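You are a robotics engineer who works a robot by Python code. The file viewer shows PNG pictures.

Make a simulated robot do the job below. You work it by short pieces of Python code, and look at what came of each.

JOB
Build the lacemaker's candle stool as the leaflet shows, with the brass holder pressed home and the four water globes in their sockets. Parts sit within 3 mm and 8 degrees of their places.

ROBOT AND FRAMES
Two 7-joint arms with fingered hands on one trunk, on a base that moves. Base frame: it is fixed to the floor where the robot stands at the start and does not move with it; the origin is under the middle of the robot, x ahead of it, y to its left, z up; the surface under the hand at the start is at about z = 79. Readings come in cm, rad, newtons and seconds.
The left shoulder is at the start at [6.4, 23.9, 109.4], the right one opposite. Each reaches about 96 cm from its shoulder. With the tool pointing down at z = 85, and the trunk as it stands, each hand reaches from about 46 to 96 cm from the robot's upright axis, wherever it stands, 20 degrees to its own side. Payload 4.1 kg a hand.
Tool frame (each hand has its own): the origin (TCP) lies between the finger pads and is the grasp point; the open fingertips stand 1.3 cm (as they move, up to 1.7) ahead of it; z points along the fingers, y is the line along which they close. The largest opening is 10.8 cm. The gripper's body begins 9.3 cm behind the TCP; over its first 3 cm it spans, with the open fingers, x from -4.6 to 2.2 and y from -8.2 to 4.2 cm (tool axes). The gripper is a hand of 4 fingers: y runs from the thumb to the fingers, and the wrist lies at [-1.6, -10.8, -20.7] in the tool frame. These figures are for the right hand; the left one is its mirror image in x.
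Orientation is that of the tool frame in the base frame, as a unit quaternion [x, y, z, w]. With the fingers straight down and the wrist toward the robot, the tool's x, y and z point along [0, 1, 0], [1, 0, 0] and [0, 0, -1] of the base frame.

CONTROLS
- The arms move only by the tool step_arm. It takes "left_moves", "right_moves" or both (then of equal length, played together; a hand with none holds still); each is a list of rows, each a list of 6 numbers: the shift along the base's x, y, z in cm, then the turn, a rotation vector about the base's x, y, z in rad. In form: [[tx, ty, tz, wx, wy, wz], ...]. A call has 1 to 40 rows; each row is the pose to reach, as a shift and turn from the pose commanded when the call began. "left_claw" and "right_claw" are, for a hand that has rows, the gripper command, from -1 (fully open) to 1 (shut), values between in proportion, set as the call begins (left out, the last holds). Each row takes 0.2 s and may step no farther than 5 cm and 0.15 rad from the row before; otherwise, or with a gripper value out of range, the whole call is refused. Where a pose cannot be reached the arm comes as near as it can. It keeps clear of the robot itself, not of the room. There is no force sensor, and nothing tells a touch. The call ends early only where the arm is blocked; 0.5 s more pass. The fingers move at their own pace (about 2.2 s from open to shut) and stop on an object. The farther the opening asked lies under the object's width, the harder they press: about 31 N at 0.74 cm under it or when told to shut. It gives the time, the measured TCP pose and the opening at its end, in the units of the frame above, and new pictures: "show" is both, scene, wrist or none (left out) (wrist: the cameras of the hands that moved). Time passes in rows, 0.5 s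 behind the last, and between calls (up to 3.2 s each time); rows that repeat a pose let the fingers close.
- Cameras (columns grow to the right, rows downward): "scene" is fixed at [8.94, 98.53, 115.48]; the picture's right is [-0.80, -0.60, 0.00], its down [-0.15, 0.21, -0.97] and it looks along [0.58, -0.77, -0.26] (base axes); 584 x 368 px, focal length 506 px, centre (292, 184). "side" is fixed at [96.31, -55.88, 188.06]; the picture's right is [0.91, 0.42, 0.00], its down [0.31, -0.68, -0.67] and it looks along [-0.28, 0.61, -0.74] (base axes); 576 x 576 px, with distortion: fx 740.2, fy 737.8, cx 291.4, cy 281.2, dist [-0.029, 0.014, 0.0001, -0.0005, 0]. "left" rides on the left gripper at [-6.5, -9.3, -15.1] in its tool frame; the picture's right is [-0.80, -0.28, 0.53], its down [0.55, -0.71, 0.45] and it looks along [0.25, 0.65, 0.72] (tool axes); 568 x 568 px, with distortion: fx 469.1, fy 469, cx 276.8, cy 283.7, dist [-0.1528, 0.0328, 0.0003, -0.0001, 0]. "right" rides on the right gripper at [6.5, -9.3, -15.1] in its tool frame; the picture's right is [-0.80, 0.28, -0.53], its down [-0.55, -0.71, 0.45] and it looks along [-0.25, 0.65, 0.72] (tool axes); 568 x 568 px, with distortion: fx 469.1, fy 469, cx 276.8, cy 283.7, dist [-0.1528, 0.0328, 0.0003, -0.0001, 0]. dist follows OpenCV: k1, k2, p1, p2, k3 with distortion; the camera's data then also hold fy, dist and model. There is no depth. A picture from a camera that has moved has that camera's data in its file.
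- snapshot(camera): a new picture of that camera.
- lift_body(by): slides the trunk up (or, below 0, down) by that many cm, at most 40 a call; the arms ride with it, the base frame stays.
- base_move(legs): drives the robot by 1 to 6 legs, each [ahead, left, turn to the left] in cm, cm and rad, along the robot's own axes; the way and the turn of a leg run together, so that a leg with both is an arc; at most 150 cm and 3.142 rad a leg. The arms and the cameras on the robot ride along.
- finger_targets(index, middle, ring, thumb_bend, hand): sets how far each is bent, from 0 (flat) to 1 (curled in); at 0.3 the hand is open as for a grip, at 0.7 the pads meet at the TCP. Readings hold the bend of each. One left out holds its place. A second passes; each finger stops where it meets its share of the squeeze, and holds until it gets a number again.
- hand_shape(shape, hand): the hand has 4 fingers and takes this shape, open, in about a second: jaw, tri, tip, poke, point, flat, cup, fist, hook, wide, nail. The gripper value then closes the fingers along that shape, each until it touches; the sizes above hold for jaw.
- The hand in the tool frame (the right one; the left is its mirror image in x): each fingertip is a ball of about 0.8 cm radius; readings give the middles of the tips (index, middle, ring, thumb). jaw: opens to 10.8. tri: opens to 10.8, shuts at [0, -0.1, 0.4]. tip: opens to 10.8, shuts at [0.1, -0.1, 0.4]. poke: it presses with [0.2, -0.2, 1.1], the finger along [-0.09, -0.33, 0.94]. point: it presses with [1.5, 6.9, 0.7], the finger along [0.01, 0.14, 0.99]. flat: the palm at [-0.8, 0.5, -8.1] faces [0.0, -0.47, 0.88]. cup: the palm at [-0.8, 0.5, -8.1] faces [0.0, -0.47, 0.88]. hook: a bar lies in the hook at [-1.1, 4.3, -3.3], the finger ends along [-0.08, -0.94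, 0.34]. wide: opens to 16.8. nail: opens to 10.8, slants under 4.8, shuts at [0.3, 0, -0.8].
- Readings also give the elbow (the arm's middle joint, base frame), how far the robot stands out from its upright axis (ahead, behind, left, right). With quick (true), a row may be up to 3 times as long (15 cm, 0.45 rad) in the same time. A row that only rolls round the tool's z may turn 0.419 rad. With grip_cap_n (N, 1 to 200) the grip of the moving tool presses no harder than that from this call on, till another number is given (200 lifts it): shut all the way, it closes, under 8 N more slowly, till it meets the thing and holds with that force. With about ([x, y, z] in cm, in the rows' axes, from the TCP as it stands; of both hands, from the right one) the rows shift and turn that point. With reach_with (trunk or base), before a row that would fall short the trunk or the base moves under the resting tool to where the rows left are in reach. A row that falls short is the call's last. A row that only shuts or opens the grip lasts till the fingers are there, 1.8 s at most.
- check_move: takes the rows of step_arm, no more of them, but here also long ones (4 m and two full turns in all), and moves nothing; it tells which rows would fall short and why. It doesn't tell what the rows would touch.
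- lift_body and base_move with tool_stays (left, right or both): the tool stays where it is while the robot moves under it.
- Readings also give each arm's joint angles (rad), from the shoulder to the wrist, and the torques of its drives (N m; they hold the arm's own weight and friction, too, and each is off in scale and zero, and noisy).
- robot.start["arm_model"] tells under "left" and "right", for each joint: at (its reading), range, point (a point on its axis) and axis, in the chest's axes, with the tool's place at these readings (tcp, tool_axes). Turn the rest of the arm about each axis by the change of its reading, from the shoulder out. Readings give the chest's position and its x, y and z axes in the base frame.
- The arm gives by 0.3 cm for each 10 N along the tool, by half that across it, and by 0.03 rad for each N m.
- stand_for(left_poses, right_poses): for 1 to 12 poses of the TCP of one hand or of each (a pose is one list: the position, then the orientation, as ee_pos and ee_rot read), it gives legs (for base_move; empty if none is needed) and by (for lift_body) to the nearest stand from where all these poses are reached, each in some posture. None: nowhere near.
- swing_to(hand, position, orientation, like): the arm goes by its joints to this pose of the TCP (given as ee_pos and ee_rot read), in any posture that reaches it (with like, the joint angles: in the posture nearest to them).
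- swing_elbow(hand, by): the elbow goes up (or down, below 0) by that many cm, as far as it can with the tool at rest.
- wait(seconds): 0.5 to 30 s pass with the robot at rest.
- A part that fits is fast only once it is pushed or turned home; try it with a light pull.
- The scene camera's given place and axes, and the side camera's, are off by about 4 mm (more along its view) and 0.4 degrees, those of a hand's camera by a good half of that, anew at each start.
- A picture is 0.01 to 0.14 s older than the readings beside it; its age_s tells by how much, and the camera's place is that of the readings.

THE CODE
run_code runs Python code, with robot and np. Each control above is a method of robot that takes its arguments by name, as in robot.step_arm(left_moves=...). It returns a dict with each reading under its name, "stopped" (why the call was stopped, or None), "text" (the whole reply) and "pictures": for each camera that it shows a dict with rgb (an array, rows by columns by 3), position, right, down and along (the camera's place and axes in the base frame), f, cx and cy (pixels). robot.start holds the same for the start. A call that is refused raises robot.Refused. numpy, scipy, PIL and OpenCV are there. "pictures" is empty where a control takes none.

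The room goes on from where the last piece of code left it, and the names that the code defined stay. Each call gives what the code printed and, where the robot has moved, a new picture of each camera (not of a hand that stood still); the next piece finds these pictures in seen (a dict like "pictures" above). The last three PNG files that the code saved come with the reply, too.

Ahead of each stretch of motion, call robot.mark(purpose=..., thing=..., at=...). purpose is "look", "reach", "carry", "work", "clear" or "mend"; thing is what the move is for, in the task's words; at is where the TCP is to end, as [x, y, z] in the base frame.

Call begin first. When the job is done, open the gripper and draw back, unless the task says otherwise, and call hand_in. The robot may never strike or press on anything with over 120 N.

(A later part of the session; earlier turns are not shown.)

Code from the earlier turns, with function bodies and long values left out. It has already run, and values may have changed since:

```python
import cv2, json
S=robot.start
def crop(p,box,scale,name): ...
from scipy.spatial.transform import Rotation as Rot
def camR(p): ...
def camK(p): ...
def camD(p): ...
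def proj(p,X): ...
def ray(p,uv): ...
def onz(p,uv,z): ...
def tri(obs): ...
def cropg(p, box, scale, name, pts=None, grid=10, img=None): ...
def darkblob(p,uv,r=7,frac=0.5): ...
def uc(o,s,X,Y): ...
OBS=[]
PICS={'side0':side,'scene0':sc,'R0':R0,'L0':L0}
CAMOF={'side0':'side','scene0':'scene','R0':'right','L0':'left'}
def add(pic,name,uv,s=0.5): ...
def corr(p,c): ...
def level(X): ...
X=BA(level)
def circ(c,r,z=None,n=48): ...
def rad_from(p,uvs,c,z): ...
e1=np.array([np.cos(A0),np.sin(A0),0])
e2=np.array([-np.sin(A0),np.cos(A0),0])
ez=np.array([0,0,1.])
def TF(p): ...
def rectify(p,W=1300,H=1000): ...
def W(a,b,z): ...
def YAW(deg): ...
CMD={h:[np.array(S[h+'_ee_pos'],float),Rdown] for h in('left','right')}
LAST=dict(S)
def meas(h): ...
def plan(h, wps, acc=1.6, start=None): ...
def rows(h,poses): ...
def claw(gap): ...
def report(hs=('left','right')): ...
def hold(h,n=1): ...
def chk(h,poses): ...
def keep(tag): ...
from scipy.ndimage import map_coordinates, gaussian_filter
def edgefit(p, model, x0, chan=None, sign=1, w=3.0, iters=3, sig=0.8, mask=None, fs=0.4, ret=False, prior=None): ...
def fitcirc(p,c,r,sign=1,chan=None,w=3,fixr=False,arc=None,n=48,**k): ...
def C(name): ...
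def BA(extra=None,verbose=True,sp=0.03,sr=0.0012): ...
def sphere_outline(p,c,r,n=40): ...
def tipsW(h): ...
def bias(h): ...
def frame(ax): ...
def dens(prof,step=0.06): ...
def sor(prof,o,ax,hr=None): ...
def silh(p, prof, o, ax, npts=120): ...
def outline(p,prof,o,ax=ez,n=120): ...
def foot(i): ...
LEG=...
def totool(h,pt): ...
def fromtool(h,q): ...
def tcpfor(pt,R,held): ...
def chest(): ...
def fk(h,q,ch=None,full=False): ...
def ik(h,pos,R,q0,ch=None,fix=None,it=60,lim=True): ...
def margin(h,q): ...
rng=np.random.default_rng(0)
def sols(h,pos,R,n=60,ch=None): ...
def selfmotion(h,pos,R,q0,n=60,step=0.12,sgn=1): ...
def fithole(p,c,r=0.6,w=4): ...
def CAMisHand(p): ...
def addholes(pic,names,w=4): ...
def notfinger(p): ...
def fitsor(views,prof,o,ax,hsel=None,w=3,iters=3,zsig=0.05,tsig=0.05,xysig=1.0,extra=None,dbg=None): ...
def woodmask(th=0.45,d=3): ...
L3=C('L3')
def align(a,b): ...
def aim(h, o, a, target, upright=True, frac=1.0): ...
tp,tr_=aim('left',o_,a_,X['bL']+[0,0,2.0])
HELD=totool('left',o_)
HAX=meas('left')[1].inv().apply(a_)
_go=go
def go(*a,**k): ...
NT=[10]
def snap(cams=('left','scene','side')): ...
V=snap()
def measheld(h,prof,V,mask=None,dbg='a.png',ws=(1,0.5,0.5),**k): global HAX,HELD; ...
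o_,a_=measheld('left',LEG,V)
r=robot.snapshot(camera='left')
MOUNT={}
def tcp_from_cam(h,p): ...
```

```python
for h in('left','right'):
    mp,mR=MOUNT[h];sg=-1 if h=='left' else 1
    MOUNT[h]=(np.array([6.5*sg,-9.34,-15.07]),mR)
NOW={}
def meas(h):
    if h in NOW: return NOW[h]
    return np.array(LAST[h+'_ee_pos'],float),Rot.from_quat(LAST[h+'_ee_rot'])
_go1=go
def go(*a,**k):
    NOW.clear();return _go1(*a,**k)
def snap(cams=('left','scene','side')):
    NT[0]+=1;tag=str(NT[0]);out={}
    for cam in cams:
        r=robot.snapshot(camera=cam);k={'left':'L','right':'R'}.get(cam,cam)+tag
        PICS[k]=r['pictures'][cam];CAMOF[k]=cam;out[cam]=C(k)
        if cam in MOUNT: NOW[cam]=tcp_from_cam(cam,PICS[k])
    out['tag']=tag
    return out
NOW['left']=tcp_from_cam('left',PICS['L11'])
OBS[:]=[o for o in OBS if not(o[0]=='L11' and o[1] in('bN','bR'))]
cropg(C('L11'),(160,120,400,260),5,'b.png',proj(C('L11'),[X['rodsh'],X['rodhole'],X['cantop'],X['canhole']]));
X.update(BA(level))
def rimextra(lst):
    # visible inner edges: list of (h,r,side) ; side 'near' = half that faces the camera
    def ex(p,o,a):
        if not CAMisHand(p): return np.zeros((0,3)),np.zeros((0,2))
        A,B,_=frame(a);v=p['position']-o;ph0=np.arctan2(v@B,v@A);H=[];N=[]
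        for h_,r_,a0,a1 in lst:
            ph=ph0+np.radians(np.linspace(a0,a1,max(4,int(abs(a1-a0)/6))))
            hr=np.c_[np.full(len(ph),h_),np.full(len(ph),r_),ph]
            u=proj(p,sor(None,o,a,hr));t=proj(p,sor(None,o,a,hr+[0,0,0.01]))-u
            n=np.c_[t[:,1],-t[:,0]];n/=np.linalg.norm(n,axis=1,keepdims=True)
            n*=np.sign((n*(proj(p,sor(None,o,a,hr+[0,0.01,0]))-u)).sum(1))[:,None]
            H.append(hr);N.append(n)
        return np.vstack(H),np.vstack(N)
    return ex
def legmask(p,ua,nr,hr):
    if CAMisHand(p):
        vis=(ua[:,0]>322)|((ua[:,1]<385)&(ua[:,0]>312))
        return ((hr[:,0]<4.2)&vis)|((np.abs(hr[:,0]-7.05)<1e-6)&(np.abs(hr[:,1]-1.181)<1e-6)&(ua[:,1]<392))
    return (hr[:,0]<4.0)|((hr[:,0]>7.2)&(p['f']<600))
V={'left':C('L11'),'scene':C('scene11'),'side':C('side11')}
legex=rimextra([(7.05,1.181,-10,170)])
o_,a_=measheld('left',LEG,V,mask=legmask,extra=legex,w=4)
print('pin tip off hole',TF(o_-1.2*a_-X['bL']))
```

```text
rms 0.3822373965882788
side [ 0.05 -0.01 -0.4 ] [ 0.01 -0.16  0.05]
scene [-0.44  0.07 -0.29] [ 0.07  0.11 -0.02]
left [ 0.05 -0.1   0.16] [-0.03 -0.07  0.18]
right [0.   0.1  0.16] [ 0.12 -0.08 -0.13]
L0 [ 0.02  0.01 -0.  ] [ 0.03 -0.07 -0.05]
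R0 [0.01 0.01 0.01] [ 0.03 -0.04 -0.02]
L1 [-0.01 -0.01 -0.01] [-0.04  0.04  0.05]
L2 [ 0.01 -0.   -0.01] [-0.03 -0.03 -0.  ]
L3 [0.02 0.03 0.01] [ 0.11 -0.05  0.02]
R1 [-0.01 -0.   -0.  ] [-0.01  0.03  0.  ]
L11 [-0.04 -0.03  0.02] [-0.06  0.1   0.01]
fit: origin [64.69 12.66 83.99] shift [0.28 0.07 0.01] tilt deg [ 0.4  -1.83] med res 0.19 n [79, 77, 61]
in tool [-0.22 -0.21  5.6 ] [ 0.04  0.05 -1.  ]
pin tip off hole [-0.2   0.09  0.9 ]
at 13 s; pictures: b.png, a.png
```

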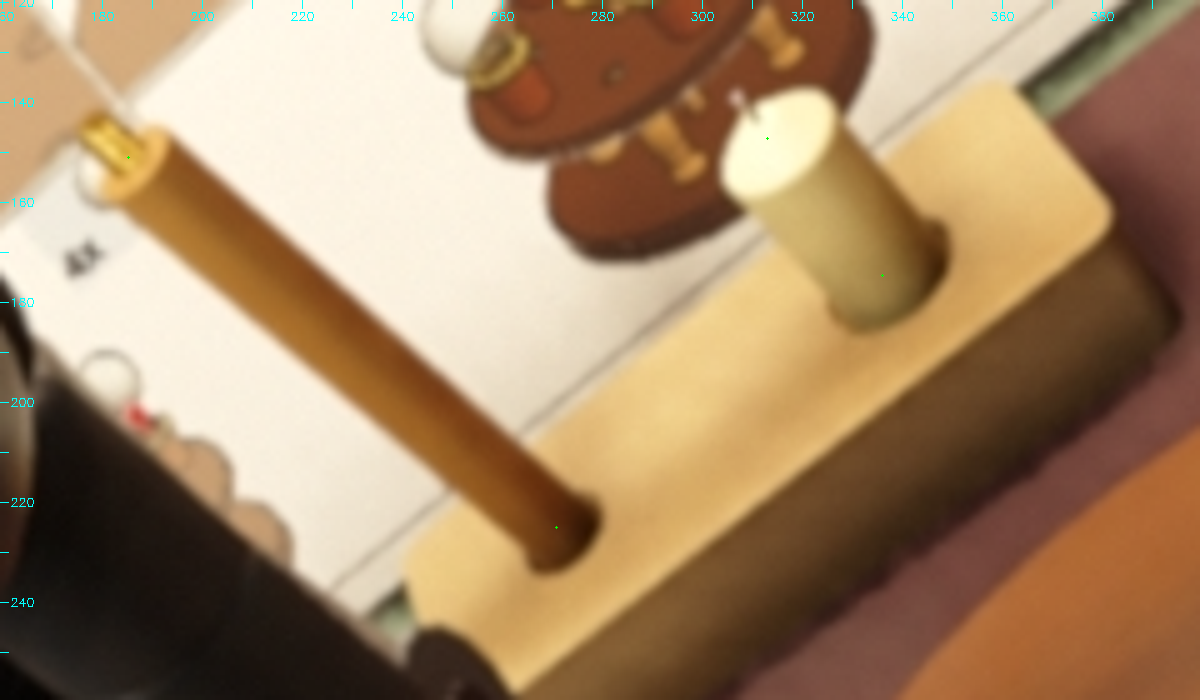

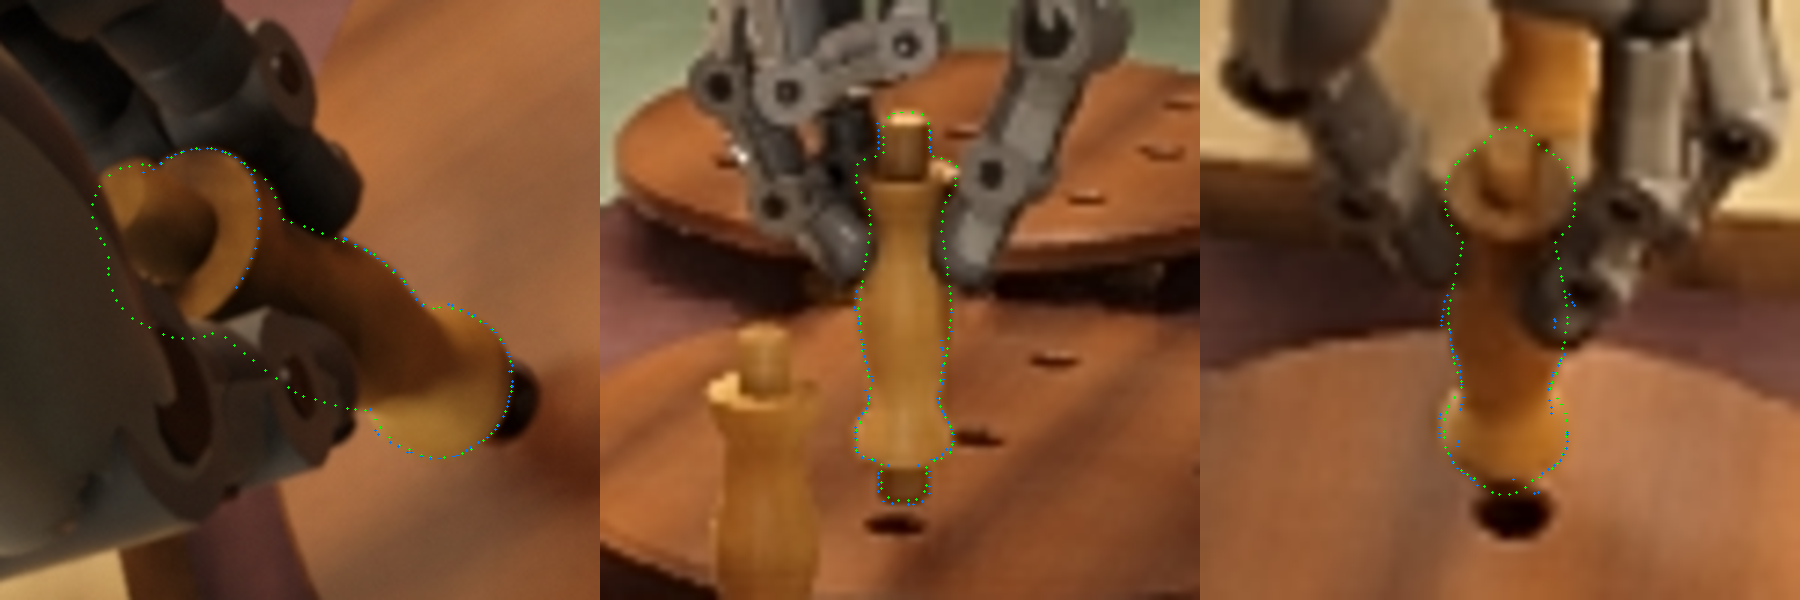

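```python
tp,tr_=aim('left',o_,a_,X['bL']+[0,0,0.0])
go(left=plan('left',[(tp+[0,0,1.6],tr_,0.4,0.1),(tp,None,0.45)]))
V=snap();o_,a_=measheld('left',LEG[3:],V,mask=legmask,extra=legex,w=4)
print('foot off place',TF(o_-X['bL']),'tcp',TF(meas('left')[0]))
```

```text
t 15.1 rows 7
left table [64.99 12.6  87.54] err [-0.12 -0.1   0.4 ] rot err deg [-0.11  0.04 -0.  ] gap 0.8
   tips [[-0.98, 0.92, 0.46], [0.96, 1.06, 0.36], [2.7, -0.51, -7.11], [-0.05, -1.62, 0.32]] torq [16.08, 0.4, 6.69, -2.05, -0.77, -0.11, 0.02]
fit: origin [64.86 12.51 82.05] shift [-0.1  -0.1  -0.04] tilt deg [-0.21  1.03] med res 0.19 n [77, 78, 69]
in tool [-0.32 -0.31  5.63] [ 0.05  0.05 -1.  ]
foot off place [-0.03 -0.09  0.16] tcp [64.86 12.64 87.7 ]
at 15 s; pictures: scene, left, side, a.png
```

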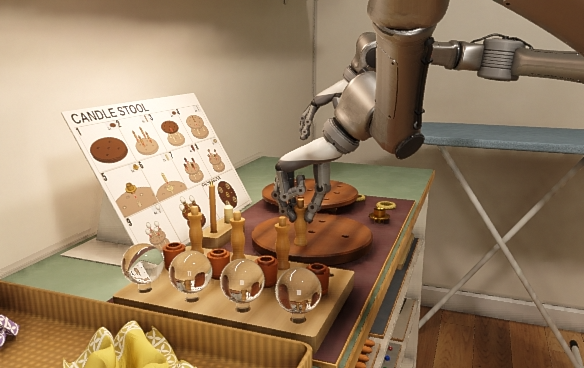

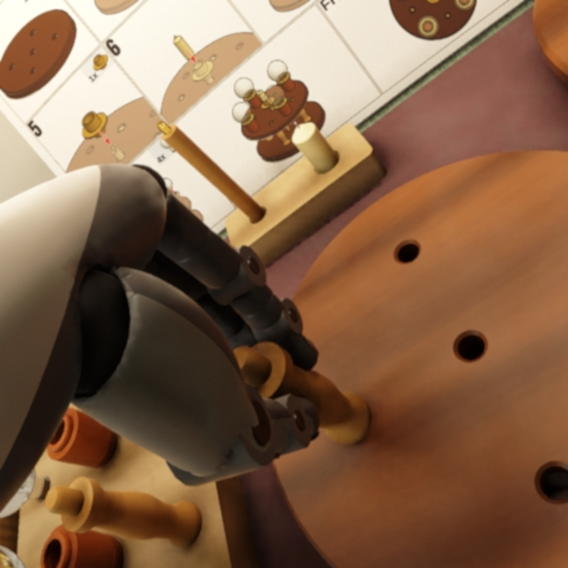

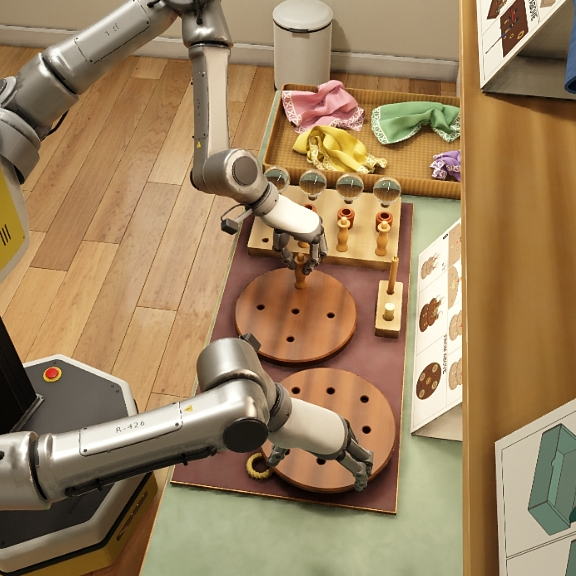

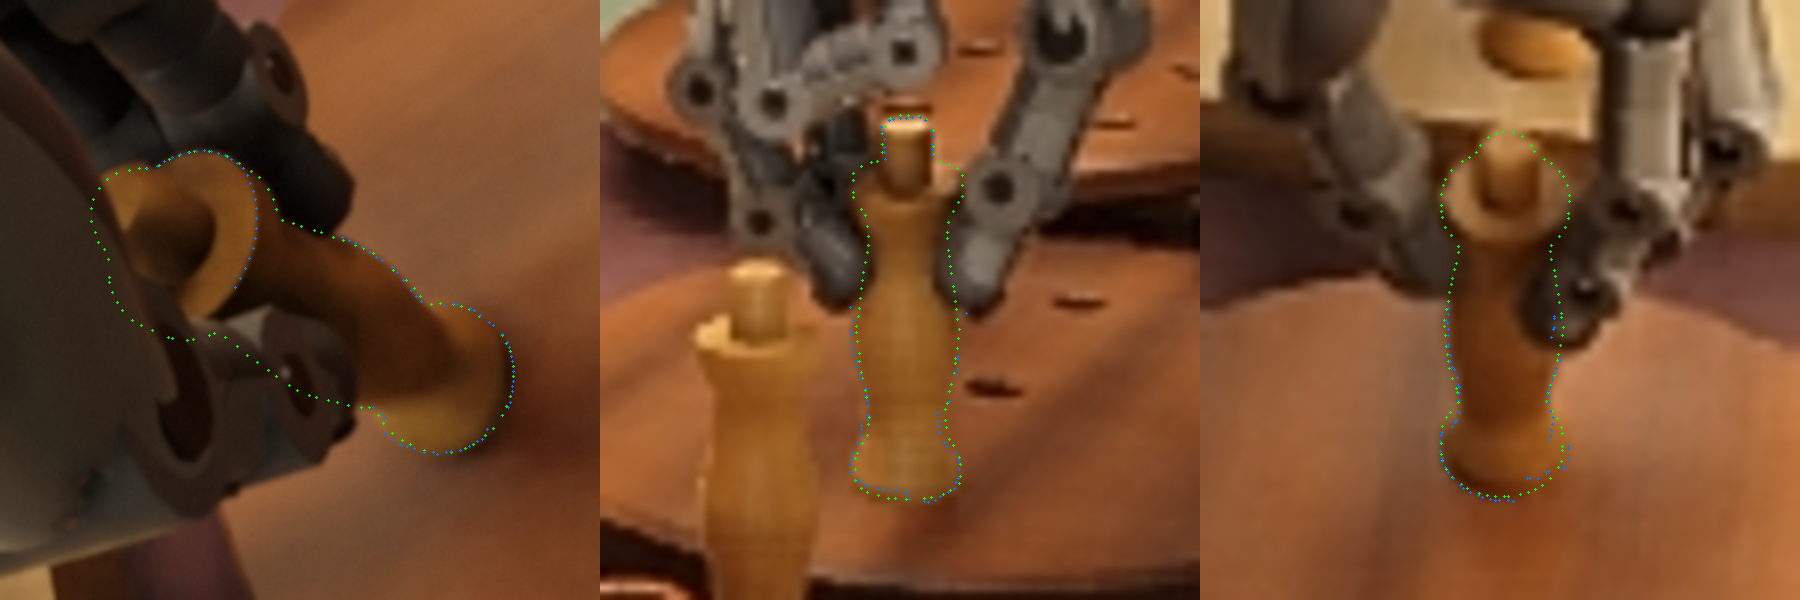

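```python
keyp={'leg1':W(64,23.5,87.7),'leg3':W(79.5,23.5,87.7),'bN':W(58.3,6,87.5),'bR':W(64.9,-0.6,87.5),'rim':W(73.3,-6,83.3),'rim2':W(64.9,17.9,92),'rod':W(82,13,89),'rodup':W(65,6,104),'candle':W(82,7,84.5),'cup0':W(56.2,30,85),'cup0up':W(56.2,30,97),'cupN':W(59,0.2,93),'cupNL':W(59,11.8,93),'glo0':W(56.2,37.8,87),'glo3':W(79.6,37.8,87),'gloN':W(59,0.2,101)}
for seed in ([1.0,1.5,-1.2,2.3,0.8,-1.1,1.5],[1.0,1.5,-1.2,2.0,-2.1,1.2,-2.0],[0.8,1.5,-0.8,2.3,0.8,-1.1,1.5]):
    print(seed)
    for n,p in keyp.items():
        q,e,el=ik('left',p,YAW(0),seed,fix=2,lim=False);print('  ',n,q,round(margin('left',q),2),round(e,2),el)
def simswing(h,qa,qb):
    for t in np.linspace(0,1,9):
        p,Rt,pts,_=fk(h,qa+(qb-qa)*t,full=True);print('   ',TF(p),'z axis',TF(Rt[:,2]),'wrist',TF(pts[5]),'elbow',TF(pts[3]))
qa,e,_=ik('left',W(64.5,16,99),YAW(0),LAST['left_joint angles']);print(qa,e)
for seed in ([1.0,1.5,-1.2,2.3,0.8,-1.1,1.5],[1.0,1.5,-1.2,2.0,-2.1,1.2,-2.0]):
    qb,e,_=ik('left',W(64,23.5,99),YAW(0),seed,fix=2);print(qb,e);simswing('left',qa,qb)
```

```text
[1.0, 1.5, -1.2, 2.3, 0.8, -1.1, 1.5]
   leg1 [ 0.93  1.67 -1.2   2.35  0.79 -1.09  1.51] 0.16 0.01 [ 18.05  60.32 115.89]
   leg3 [ 1.07  1.39 -1.2   1.82  0.97 -1.04  1.18] 0.69 0.0 [ 27.44  57.13 111.67]
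   bN [ 1.08  1.19 -1.2   2.48  0.75 -1.64  1.8 ] 0.04 0.0 [ 33.03  53.35 107.54]
   bR [ 1.16  0.99 -1.2   2.2   0.78 -1.63  1.71] 0.32 0.0 [ 38.5   47.84 106.06]
   rim [ 1.16  0.78 -1.2   1.8   0.7  -1.49  1.55] 0.51 0.0 [ 41.97  41.74 102.32]
   rim2 [ 1.12  1.56 -1.2   2.36  0.91 -1.27  1.52] 0.16 0.0 [ 22.88  58.84 115.72]
   rod [ 1.19  1.16 -1.2   1.72  0.94 -1.19  1.24] 0.79 0.0 [ 34.82  51.98 109.77]
   rodup [ 1.53  1.3  -1.2   2.25  1.21 -1.56  1.59] 0.26 0.0 [ 32.75  52.17 120.4 ]
   candle [ 1.15  1.01 -1.2   1.65  0.83 -1.23  1.31] 0.78 0.0 [ 38.    48.38 105.87]
   cup0 [ 0.63  1.94 -1.2   2.49  0.52 -0.83  1.67] 0.02 0.0 [  9.53  60.08 121.51]
   cup0up [ 1.07  2.1  -1.2   2.55  1.08 -0.95  1.34] -0.04 0.0 [  4.76  58.54 125.06]
   cupN [ 1.29  1.07 -1.2   2.4   0.94 -1.73  1.85] 0.11 0.0 [ 38.08  48.72 111.21]
   cupNL [ 1.19  1.44 -1.2   2.53  0.92 -1.49  1.72] -0.01 0.0 [ 26.98  57.1  114.91]
   glo0 [ 0.51  2.15 -1.2   2.38  0.51 -0.5   1.64] 0.13 0.0 [  5.52  57.33 127.64]
   glo3 [ 0.97  1.58 -1.2   1.7   1.15 -0.79  0.9 ] 0.82 0.0 [ 21.12  59.68 114.04]
   gloN [ 1.52  1.14 -1.2   2.38  1.18 -1.7   1.83] 0.13 0.0 [ 37.15  48.54 118.84]
[1.0, 1.5, -1.2, 2.0, -2.1, 1.2, -2.0]
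   leg1 [ 1.13  1.66 -1.2   2.03 -2.02  1.03 -2.01] 0.48 0.0 [ 19.44  59.59 117.92]
   leg3 [ 1.19  1.39 -1.2   1.45 -1.89  0.97 -2.39] 0.62 0.0 [ 28.57  56.35 113.8 ]
   bN [ 1.31  1.22 -1.2   2.17 -2.15  1.49 -1.58] 0.34 0.01 [ 34.29  52.26 114.  ]
   bR [ 1.35  1.03 -1.2   1.89 -2.17  1.47 -1.68] 0.54 0.0 [ 39.46  47.04 112.35]
   rim [ 1.32  0.82 -1.2   1.5  -2.24  1.35 -1.85] 0.62 0.0 [ 43.23  41.22 108.54]
   rim2 [ 1.29  1.55 -1.2   2.01 -1.98  1.2  -1.97] 0.5 0.0 [ 23.93  57.96 118.25]
   rod [ 1.3   1.17 -1.2   1.35 -1.98  1.1  -2.28] 0.72 0.01 [ 35.69  51.11 112.93]
   rodup [ 1.63  1.28 -1.2   1.87 -1.84  1.5  -1.91] 0.51 0.0 [ 32.96  51.21 122.65]
   candle [ 1.28  1.02 -1.2   1.31 -2.09  1.11 -2.17] 0.77 0.0 [ 39.05  47.59 110.03]
   cup0 [ 0.94  1.92 -1.2   2.22 -2.1   0.82 -1.94] 0.29 0.0 [ 10.68  60.04 121.59]
   cup0up [ 1.23  2.05 -1.2   2.18 -1.72  0.98 -2.25] 0.33 0.0 [  6.14  59.08 124.11]
   cupN [ 1.47  1.09 -1.2   2.06 -2.05  1.58 -1.57] 0.43 0.0 [ 38.38  47.69 116.83]
   cupNL [ 1.39  1.44 -1.2   2.19 -2.    1.39 -1.73] 0.33 0.0 [ 27.81  55.98 118.64]
   glo0 [ 0.8   2.1  -1.2   2.09 -1.85  0.55 -2.27] 0.43 0.0 [  5.5   58.33 125.68]
   glo3 [ 1.03  1.55 -1.2   1.29 -1.59  0.77 -2.79] 0.21 0.0 [ 22.35  59.21 114.39]
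   gloN [ 1.64  1.14 -1.2   2.01 -1.88  1.6  -1.65] 0.4 0.0 [ 37.03  47.46 122.13]
[0.8, 1.5, -0.8, 2.3, 0.8, -1.1, 1.5]
   leg1 [ 0.61  1.59 -0.8   2.35  0.82 -1.2   1.42] 0.17 0.0 [ 17.6   60.86 111.56]
   leg3 [ 0.82  1.28 -0.8   1.8   0.9  -1.22  1.04] 0.71 0.0 [ 27.34  56.85 105.19]
   bN [ 0.77  0.97 -0.8   2.45  0.65 -1.9   1.55] 0.06 0.0 [32.25 50.74 96.2 ]
   bR [ 0.87  0.76 -0.8   2.15  0.58 -1.89  1.42] 0.12 0.0 [37.36 43.98 94.2 ]
   rim [ 0.91  0.57 -0.8   1.75  0.45 -1.7   1.25] 0.31 0.0 [39.99 37.35 92.06]
   rim2 [ 0.81  1.45 -0.8   2.34  0.91 -1.42  1.42] 0.17 0.0 [ 23.19  59.14 109.79]
   rod [ 0.96  1.02 -0.8   1.69  0.8  -1.4   1.07] 0.61 0.01 [ 35.05  50.53 102.02]
   rodup [ 1.24  1.15 -0.8   2.23  1.12 -1.82  1.49] 0.19 0.0 [ 35.56  51.27 112.15]
   candle [ 0.93  0.84 -0.8   1.62  0.66 -1.42  1.1 ] 0.58 0.0 [37.52 46.   97.61]
   cup0 [ 0.24  1.96 -0.8   2.48  0.53 -0.82  1.69] 0.03 0.0 [  9.68  59.87 121.99]
   cup0up [ 0.6   2.18 -0.8   2.53  1.07 -0.81  1.41] -0.02 0.0 [  5.04  56.48 129.08]
   cupN [ 0.98  0.84 -0.8   2.37  0.78 -2.04  1.6 ] -0.03 0.01 [38.51 45.35 98.8 ]
   cupNL [ 0.89  1.3  -0.8   2.51  0.91 -1.69  1.59] 0.0 0.0 [ 27.81  56.81 107.11]
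   glo0 [-0.08  2.32 -0.8   2.26 -0.02 -0.28  2.31] 0.25 0.0 [ 10.51  53.38 133.32]
   glo3 [ 0.7   1.5  -0.8   1.68  1.11 -0.94  0.82] 0.83 0.0 [ 20.62  60.06 109.55]
   gloN [ 1.21  0.95 -0.8   2.36  1.06 -2.01  1.69] -0.01 0.01 [ 39.9   46.38 108.12]
[-0.75  2.34  0.7   2.24  1.21 -0.92  1.62] 0.0020376721703194195
[ 1.26  1.76 -1.2   2.36  1.14 -1.2   1.35] 0.0003593519709017055
    [64.5 16.  99. ] z axis [-0.  0. -1.] wrist [ 53.67  17.62 119.7 ] elbow [ 34.41  43.53 131.44]
    [ 65.26  22.05 101.98] z axis [ 0.06  0.04 -1.  ] wrist [ 53.06  21.96 121.97] elbow [ 30.79  46.11 132.03]
    [ 65.17  27.   103.71] z axis [ 0.1   0.05 -0.99] wrist [ 52.29  25.92 123.23] elbow [ 27.83  48.67 131.24]
    [ 64.72  30.41 104.04] z axis [ 0.11  0.03 -0.99] wrist [ 51.66  29.05 123.42] elbow [ 25.89  50.98 129.38]
    [ 64.31  31.98 103.27] z axis [ 0.1  0.  -1. ] wrist [ 51.4   30.98 122.78] elbow [ 25.19  52.79 126.92]
    [ 64.11  31.71 101.89] z axis [ 0.08 -0.03 -1.  ] wrist [ 51.61  31.48 121.69] elbow [ 25.74  53.92 124.36]
    [ 64.11  29.84 100.47] z axis [ 0.05 -0.05 -1.  ] wrist [ 52.16  30.52 120.59] elbow [ 27.39  54.26 122.22]
    [64.12 26.89 99.43] z axis [ 0.02 -0.04 -1.  ] wrist [ 52.78  28.28 119.86] elbow [ 29.8   53.79 120.93]
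    [64.  23.5 99. ] z axis [-0.  0. -1.] wrist [ 53.17  25.12 119.7 ] elbow [ 32.55  52.56 120.79]
[ 1.38  1.74 -1.2   1.98 -1.78  1.18 -2.18] 0.0008215451395648287
    [64.5 16.  99. ] z axis [-0.  0. -1.] wrist [ 53.67  17.62 119.7 ] elbow [ 34.41  43.53 131.44]
    [ 69.45  17.09 108.6 ] z axis [ 0.44  0.16 -0.88] wrist [ 52.65  21.17 124.38] elbow [ 30.59  46.21 132.08]
    [ 70.95  17.51 117.14] z axis [ 0.84  0.18 -0.51] wrist [ 50.98  24.49 127.18] elbow [ 27.53  48.87 131.19]
    [ 69.54  16.4  122.72] z axis [ 1.   -0.05 -0.02] wrist [ 49.44  27.19 128.01] elbow [ 25.64  51.22 129.18]
    [ 66.2   13.9  123.72] z axis [ 0.84 -0.46  0.29] wrist [ 48.57  28.91 127.23] elbow [ 25.12  53.   126.58]
    [ 62.41  11.46 119.53] z axis [ 0.47 -0.86  0.21] wrist [ 48.6   29.45 125.38] elbow [ 25.98  54.01 124.01]
    [ 59.95  11.39 111.45] z axis [ 0.11 -0.97 -0.23] wrist [ 49.51  28.8  123.12] elbow [ 27.97  54.13 122.03]
    [ 60.38  15.49 103.03] z axis [-0.06 -0.64 -0.76] wrist [ 51.11  27.22 121.05] elbow [ 30.66  53.36 121.12]
    [64.  23.5 99. ] z axis [-0.  0. -1.] wrist [ 53.17  25.13 119.7 ] elbow [ 33.51  51.81 121.56]
at 15 s; pictures: none, as the robot has not moved
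```

```python
robot.mark(purpose='clear',thing='first leg',at=list(W(64.5,14,97)))
p0=CMD['left'][0]
go(left=hold('left',3)+plan('left',[(p0+[0,0,4.5],None,2.0,1.5),(W(64.5,14,97),YAW(0),3)]),lgap=4.6)
qb,e,_=ik('left',W(63.95,23.45,97),YAW(0),[1.0,1.5,-1.2,2.0,-2.1,1.2,-2.0],fix=2);print(qb)
robot.mark(purpose='reach',thing='second leg',at=list(W(63.95,23.45,87.7)))
r=robot.swing_to(hand='left',position=[float(v) for v in W(63.95,23.45,97)],orientation=[float(v) for v in YAW(0).as_quat()],like=[float(v) for v in qb])
LAST.update(r);NOW.clear();CMD['left']=[W(63.95,23.45,97),YAW(0)];print(r['text']);report(['left'])
```

```text
t 18.5 rows 9
left table [64.23 13.99 97.54] err [-0.27 -0.01  0.54] rot err deg [-0.14  0.18 -0.03] gap 4.6
   tips [[-0.96, 3.08, 0.39], [1.04, 3.14, 0.45], [2.73, -0.83, -5.82], [0.35, -3.07, 0.31]] torq [14.98, 5.51, 7.6, -4.17, -0.91, -0.06, -0.09]
[ 1.33  1.73 -1.2   2.   -1.82  1.15 -2.15]
t: 23.0
left_ee_pos: [54.64, 40.62, 96.94]
left_ee_rot: [0.599, 0.801, 0.0, -0.001]
left_finger_gap: 4.6
left_shape: tri
left_bend: [0.53, 0.53, 0.95, 0.53]
left_fingertips: [[-0.96, 3.08, 0.39], [1.04, 3.14, 0.45], [2.73, -0.83, -5.82], [0.35, -3.07, 0.31]]
left_joint angles: [1.29, 1.728, -1.134, 2.007, -1.82, 1.171, -2.15]
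left_joint torques: [14.51, 8.39, 9.41, -2.15, 0.35, -0.35, -0.02]
left_elbow: [17.28, 59.57, 120.67]
right_ee_pos: [78.64, -8.65, 94.16]
right_ee_rot: [0.599, 0.801, -0.002, 0.001]
right_finger_gap: 10.79
right_shape: jaw
right_bend: [0.3, 0.3, 0.3, 0.3]
right_fingertips: [[0.89, 6.14, 0.44], [-1.05, 6.18, 0.44], [-2.81, 6.17, 0.04], [-0.71, -6.15, 0.23]]
right_joint angles: [1.491, 0.74, -1.171, 1.14, -1.84, 1.089, -2.676]
right_joint torques: [27.45, 10.01, 8.34, -0.92, 0.33, -0.7, -0.04]
right_elbow: [44.97, -36.69, 113.5]
trunk travel left (down, up): [-59.7, 34.3]
robot x, y, heading: [-0.16, -0.09, 0.001]
stands out: [87.1, 28.9, 67.7, 44.1]
chest position: [0.46, 0.05, 109.0]
chest axes: [[1.0, 0.0, -0.0042], [0.0, 1.0, -0.0013], [0.0042, 0.0013, 1.0]]
left table [63.91 23.48 96.94] err [-0.04  0.03 -0.06] rot err deg [ 0.09  0.07 -0.03] gap 4.6
   tips [[-0.96, 3.08, 0.39], [1.04, 3.14, 0.45], [2.73, -0.83, -5.82], [0.35, -3.07, 0.31]] torq [14.51, 8.39, 9.41, -2.15, 0.35, -0.35, -0.02]
at 23 s; pictures: scene, left, side
```

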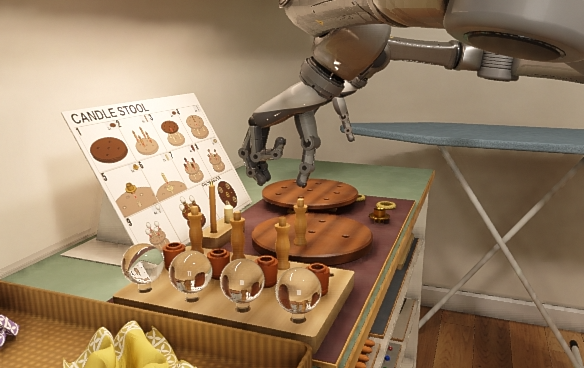

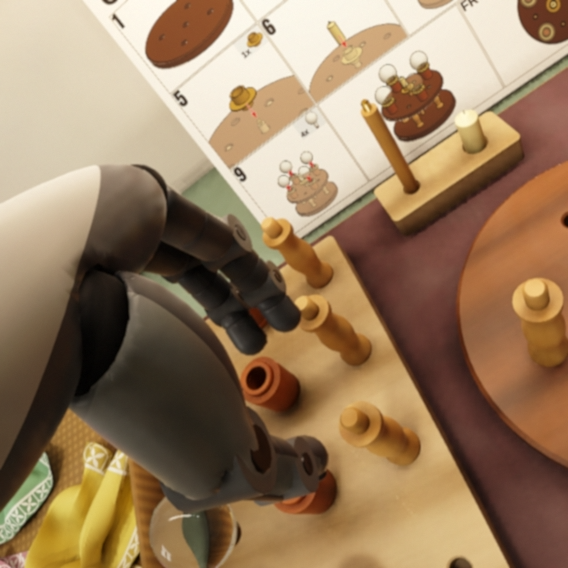

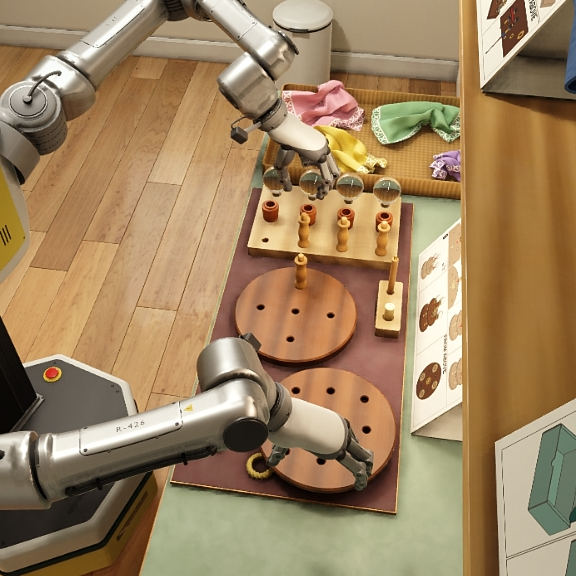

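```python
V=snap()
def standleg(V,c,z,dbg=None,cams=('left','scene','side'),prof=None):
    ws={'left':1,'right':1,'scene':0.5,'side':0.5}
    return fitsor([(V[k],None,ws[k]) for k in cams],LEG[3:] if prof is None else prof,[c[0],c[1],z],ez,w=4,zsig=0.1,tsig=0.01,extra=rimextra([(7.05,1.181,-90,90)]),dbg=dbg)
standleg(V,X['bL'],82.0,'a.png')
o1,_=standleg(V,X['leg1'],82.2,'b.png')
def grasp(h,tg,R,gap,thing,cap=None,v=2.5,via=None):
    robot.mark(purpose='reach',thing=thing,at=[float(v) for v in tg])
    go(**{h:plan(h,(via or [])+[(tg+[0,0,1.5],R,v,0),(tg,None,1.2)])},quiet=True)
    V=snap((h,));e=meas(h)[0]-tg;print('at grasp, off by',TF(e))
    assert np.linalg.norm(e)<0.45
    p=CMD[h][0]-0.7*e
    go(**{h:[(p,CMD[h][1])]*1,h[0]+'gap':gap},cap=cap)
grasp('left',np.array([o1[0],o1[1],87.8])+0.1*e1,YAW(0),0.7,'second leg',cap=200)
V=snap();HELD=totool('left',o1);HAX=np.array([0,0,-1.]);o_,a_=measheld('left',LEG[3:],V,mask=legmask,extra=legex,w=4,dbg='c.png')
```

```text
fit: origin [64.93 12.67 82.02] shift [0.05 0.06 0.02] tilt deg [-0.26 -0.02] med res 0.22 n [155, 129, 134]
fit: origin [64.01 23.5  82.18] shift [ 0.01  0.02 -0.02] tilt deg [-0.02 -0.01] med res 0.13 n [158, 121, 133]
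at grasp, off by [-0.05 -0.1   0.01]
t 26.1 rows 1
left table [64.08 23.71 87.79] err [-0.07  0.13 -0.  ] rot err deg [ 0.07 -0.09 -0.03] gap 1.17
   tips [[-0.97, 1.33, 0.3], [1.0, 1.19, 0.35], [2.7, -0.72, -6.43], [0.0, -1.31, 0.23]] torq [14.82, 11.35, 9.27, -0.5, 0.56, -0.3, -0.01]
fit: origin [64.08 23.57 82.19] shift [0.07 0.08 0.  ] tilt deg [ 1.09 -2.09] med res 0.2 n [69, 72, 69]
in tool [-0.1   0.01  5.73] [-0.03  0.02 -1.  ]
at 26 s; pictures: scene, left, side, a.png, b.png, c.png
```

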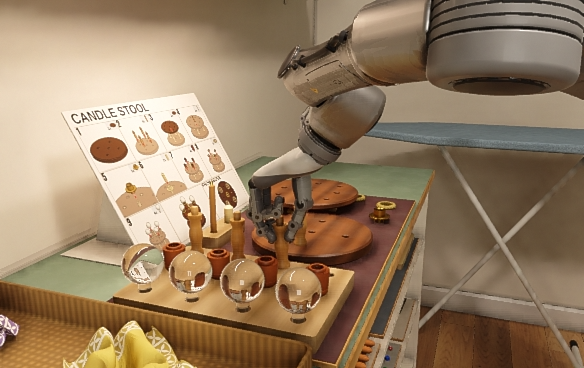

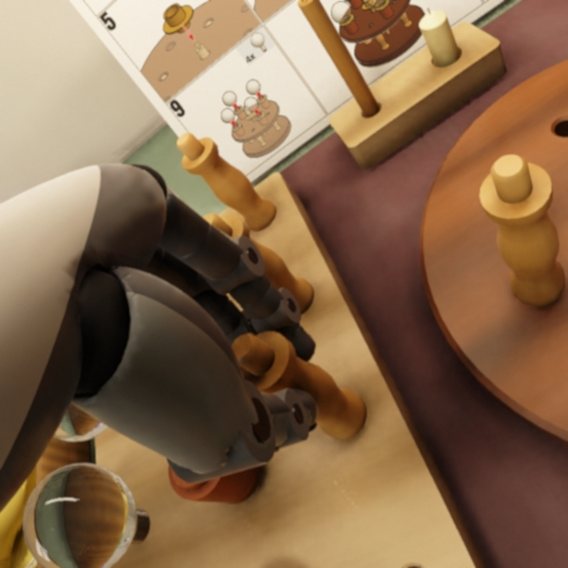

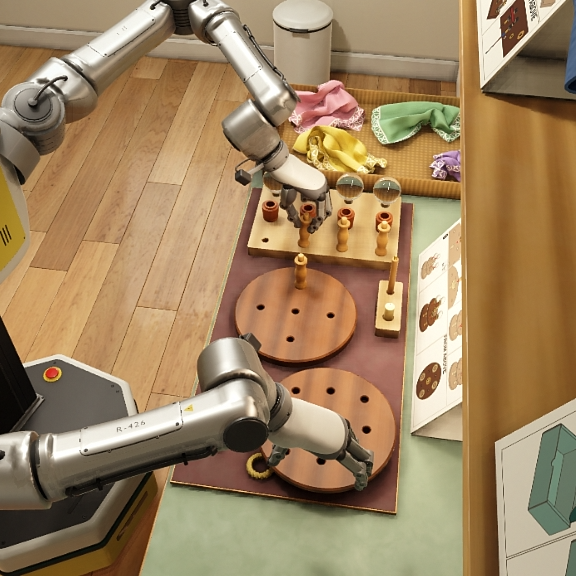

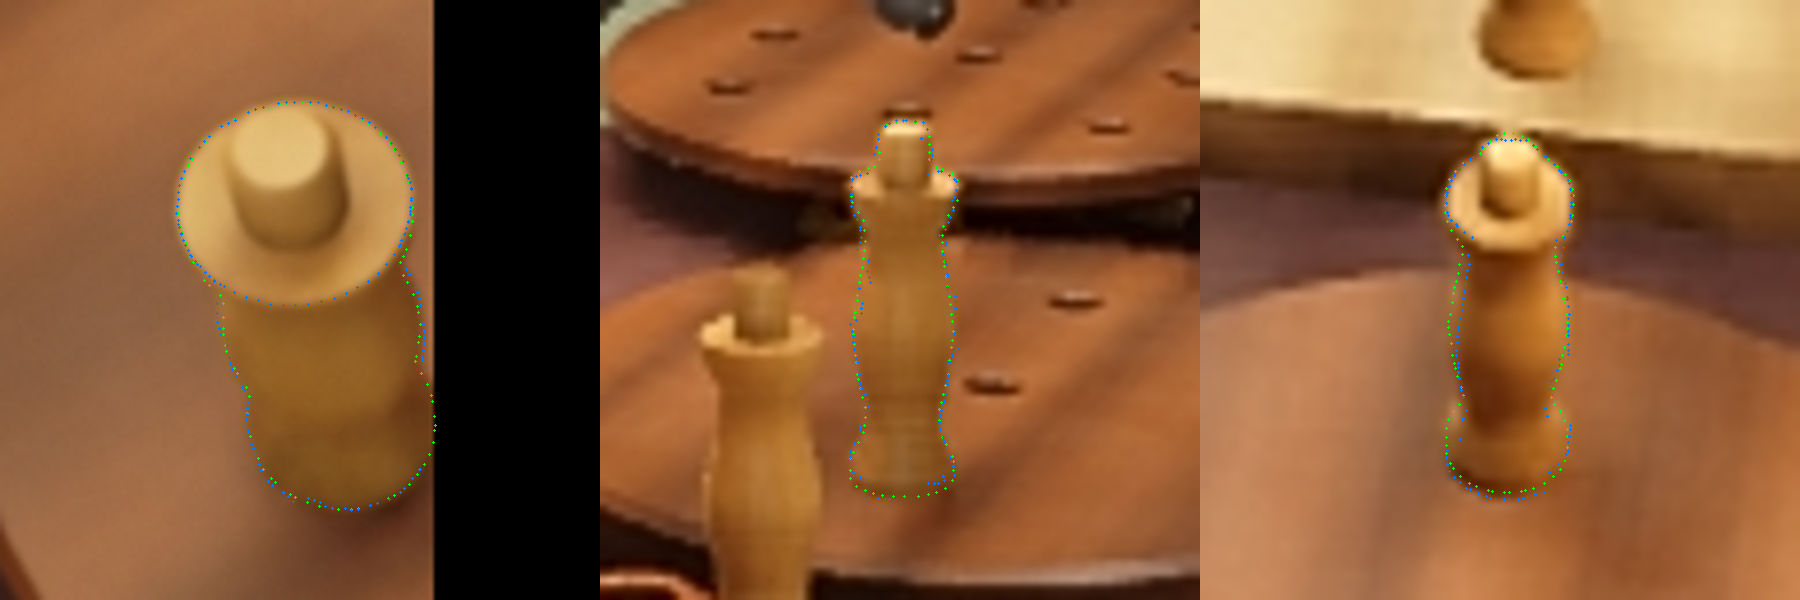

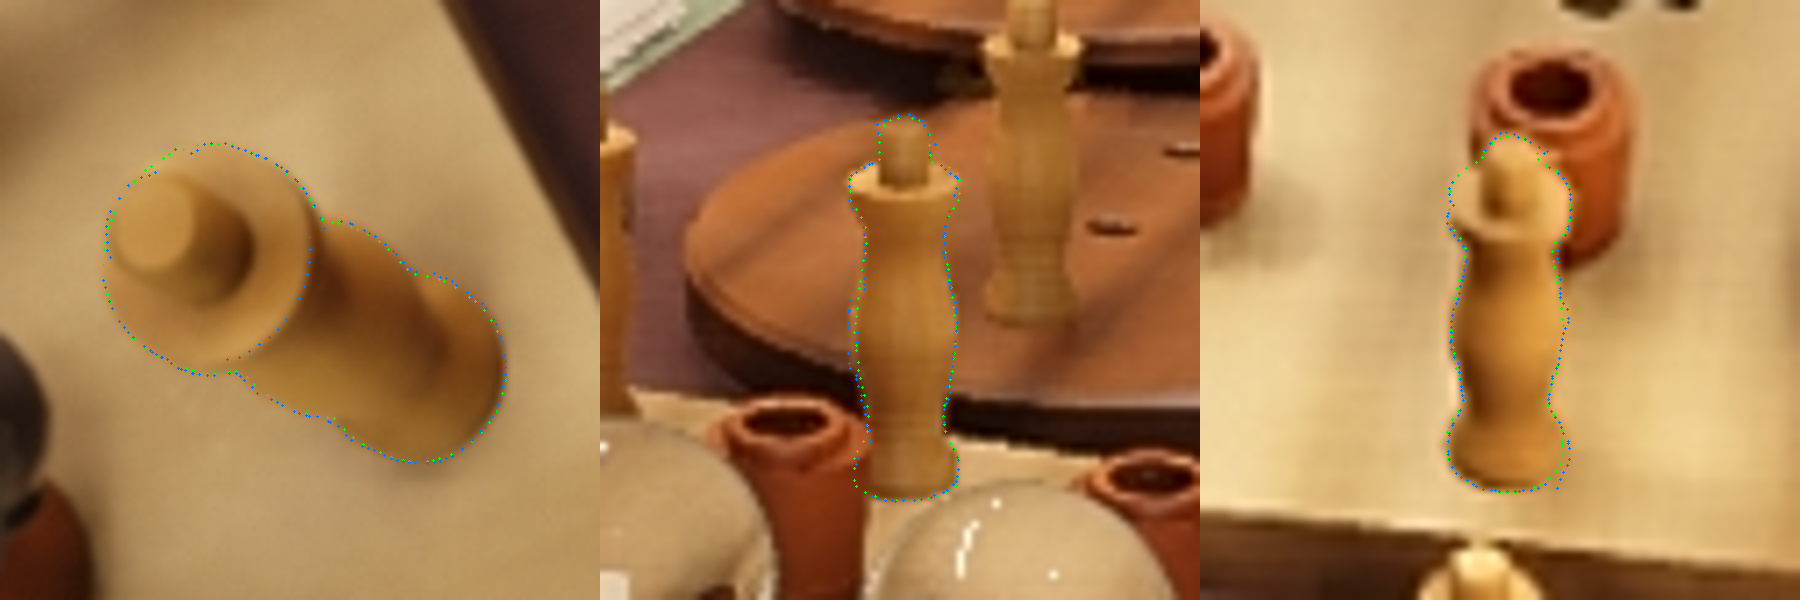

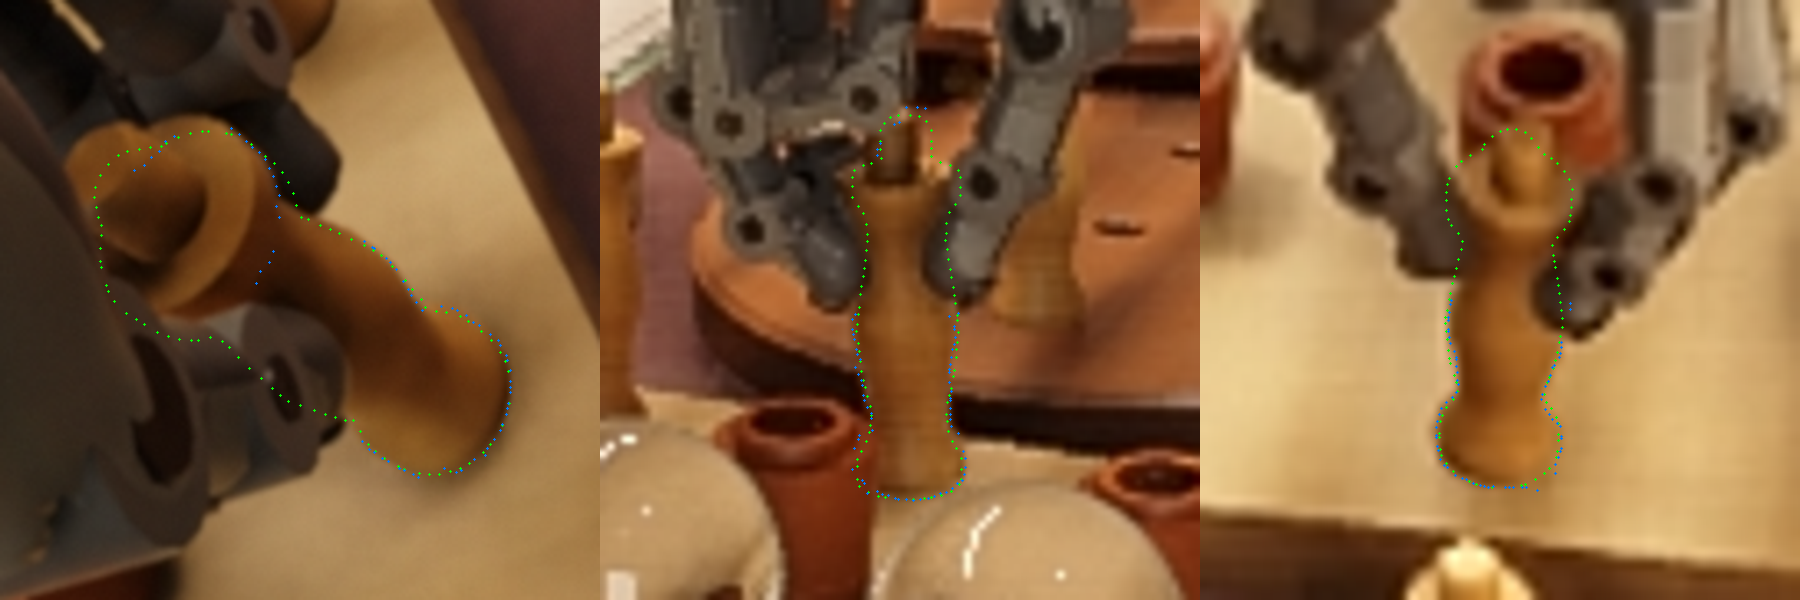

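```python
def coarse(views,prof,o,ax,extra=None,pivot=5.3,sxy=0.15,st=0.06,sz=0.08,N=1500):
    o=np.array(o,float);ax=np.array(ax,float);D=[]
    for p,mask,wv in views:
        hr,nr=silh(p,prof,o,ax,100)
        if extra is not None: h2,n2=extra(p,o,ax);hr=np.r_[hr,h2];nr=np.r_[nr,n2]
        ua=proj(p,sor(prof,o,ax,hr));ok=mask(p,ua,nr,hr) if mask else np.ones(len(hr),bool)
        sg=1.3 if CAMisHand(p) else 0.7
        img=np.log(p['rgb'].astype(float)+25)
        gx=np.stack([gaussian_filter(img[...,k],sg,order=(0,1)) for k in range(3)],-1);gy=np.stack([gaussian_filter(img[...,k],sg,order=(1,0)) for k in range(3)],-1)
        D.append((p,hr[ok],nr[ok],gx*sg,gy*sg,wv))
    def pose(x):
        a=ax+x[3]*e1+x[4]*e2;a/=np.linalg.norm(a);return o+pivot*ax+x[:3]-pivot*a,a
    def score(xs):
        s=np.zeros(len(xs));ps=[pose(x) for x in xs]
        for p,hr,nr,gx,gy,wv in D:
            if not len(hr): continue
            uv=proj(p,np.vstack([sor(prof,oo,aa,hr) for oo,aa in ps])).astype(np.float32).reshape(len(xs),-1,2)
            a=cv2.remap(gx.astype(np.float32),uv[...,0],uv[...,1],cv2.INTER_LINEAR);b=cv2.remap(gy.astype(np.float32),uv[...,0],uv[...,1],cv2.INTER_LINEAR)
            g=np.linalg.norm(a*nr[None,:,0:1]+b*nr[None,:,1:2],axis=-1)
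            s+=wv*np.sqrt(np.minimum(g,0.35)).sum(1)
        return s
    sd=np.array([sxy,sxy,sz,st,st]);xs=rng.normal(size=(N,5))*sd
    for it in range(6):
        s=score(xs);el=xs[np.argsort(-s)[:40]]
        xs=np.r_[el,el[rng.integers(0,40,500)]+rng.normal(size=(500,5))*sd*0.35*0.7**it]
    return pose(el[0])
def measheld(h,prof,V,mask=None,dbg='a.png',ws=(1,0.5,0.5),extra=None,pivot=5.3,co={},**k):
    global HELD,HAX
    views=[(V[c],mask,w_) for c,w_ in zip((h,'scene','side'),ws) if w_>0]
    o,a=coarse(views,prof,fromtool(h,HELD),meas(h)[1].apply(HAX),extra,pivot,**co)
    k.setdefault('w',2);k.setdefault('zsig',0.3)
    o,a=fitsor(views,prof,o,a,dbg=dbg,extra=extra,**k)
    HELD=totool(h,o);HAX=meas(h)[1].inv().apply(a);print('in tool',HELD,HAX)
    return o,a
o_,a_=measheld('left',LEG[3:],V,mask=legmask,extra=legex,dbg='b.png')
ZB=82.02
def hole(n): return np.array([X[n][0],X[n][1],ZB])
def carry(h,target,zup,thing,v=3.5,R=None,first=1.8,via=[],drop=2.0):
    # target: where the held part's origin is to hover
    p0,r0=CMD[h];R=R or YAW(0)
    R=align(R.apply(HAX),ez)*R
    tp=np.array(target)-R.apply(HELD)
    robot.mark(purpose='carry',thing=thing,at=[float(v) for v in tp-[0,0,drop]])
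    a=np.array([p0[0],p0[1],zup]);b=np.array([tp[0],tp[1],max(zup,tp[2]+0.5)])
    go(**{h:plan(h,[(p0+[0,0,first],r0,1.2,0),(a,r0,v,3)]+via+[(b,R,v,3),(tp,R,2.0)])},quiet=True)
carry('left',hole('bR')+[0,0,2.0],99.3,'second leg')
V=snap();o_,a_=measheld('left',LEG,V,mask=legmask,extra=legex)
print('pin tip off hole',TF(o_-1.2*a_-hole('bR')),'tcp-cmd',TF(meas('left')[0]-CMD['left'][0]),LAST['left_joint angles'])
```

```text
fit: origin [64.   23.51 82.34] shift [ 0.02 -0.02  0.02] tilt deg [ 3.82 -0.71] med res 0.16 n [75, 77, 70]
in tool [-0.16 -0.07  5.58] [-0.01  0.06 -1.  ]
fit: origin [64.54 -1.03 84.28] shift [ 0.08 -0.    0.11] tilt deg [1.88 5.61] med res 0.25 n [79, 83, 68]
in tool [-0.72 -0.27  5.46] [ 0.08  0.09 -0.99]
pin tip off hole [-0.4  -0.59  1.06] tcp-cmd [-0.13  0.1   0.14] [1.414, 1.061, -1.227, 1.963, -2.189, 1.485, -1.618]
at 30 s; pictures: scene, left, side, b.png, a.png
```

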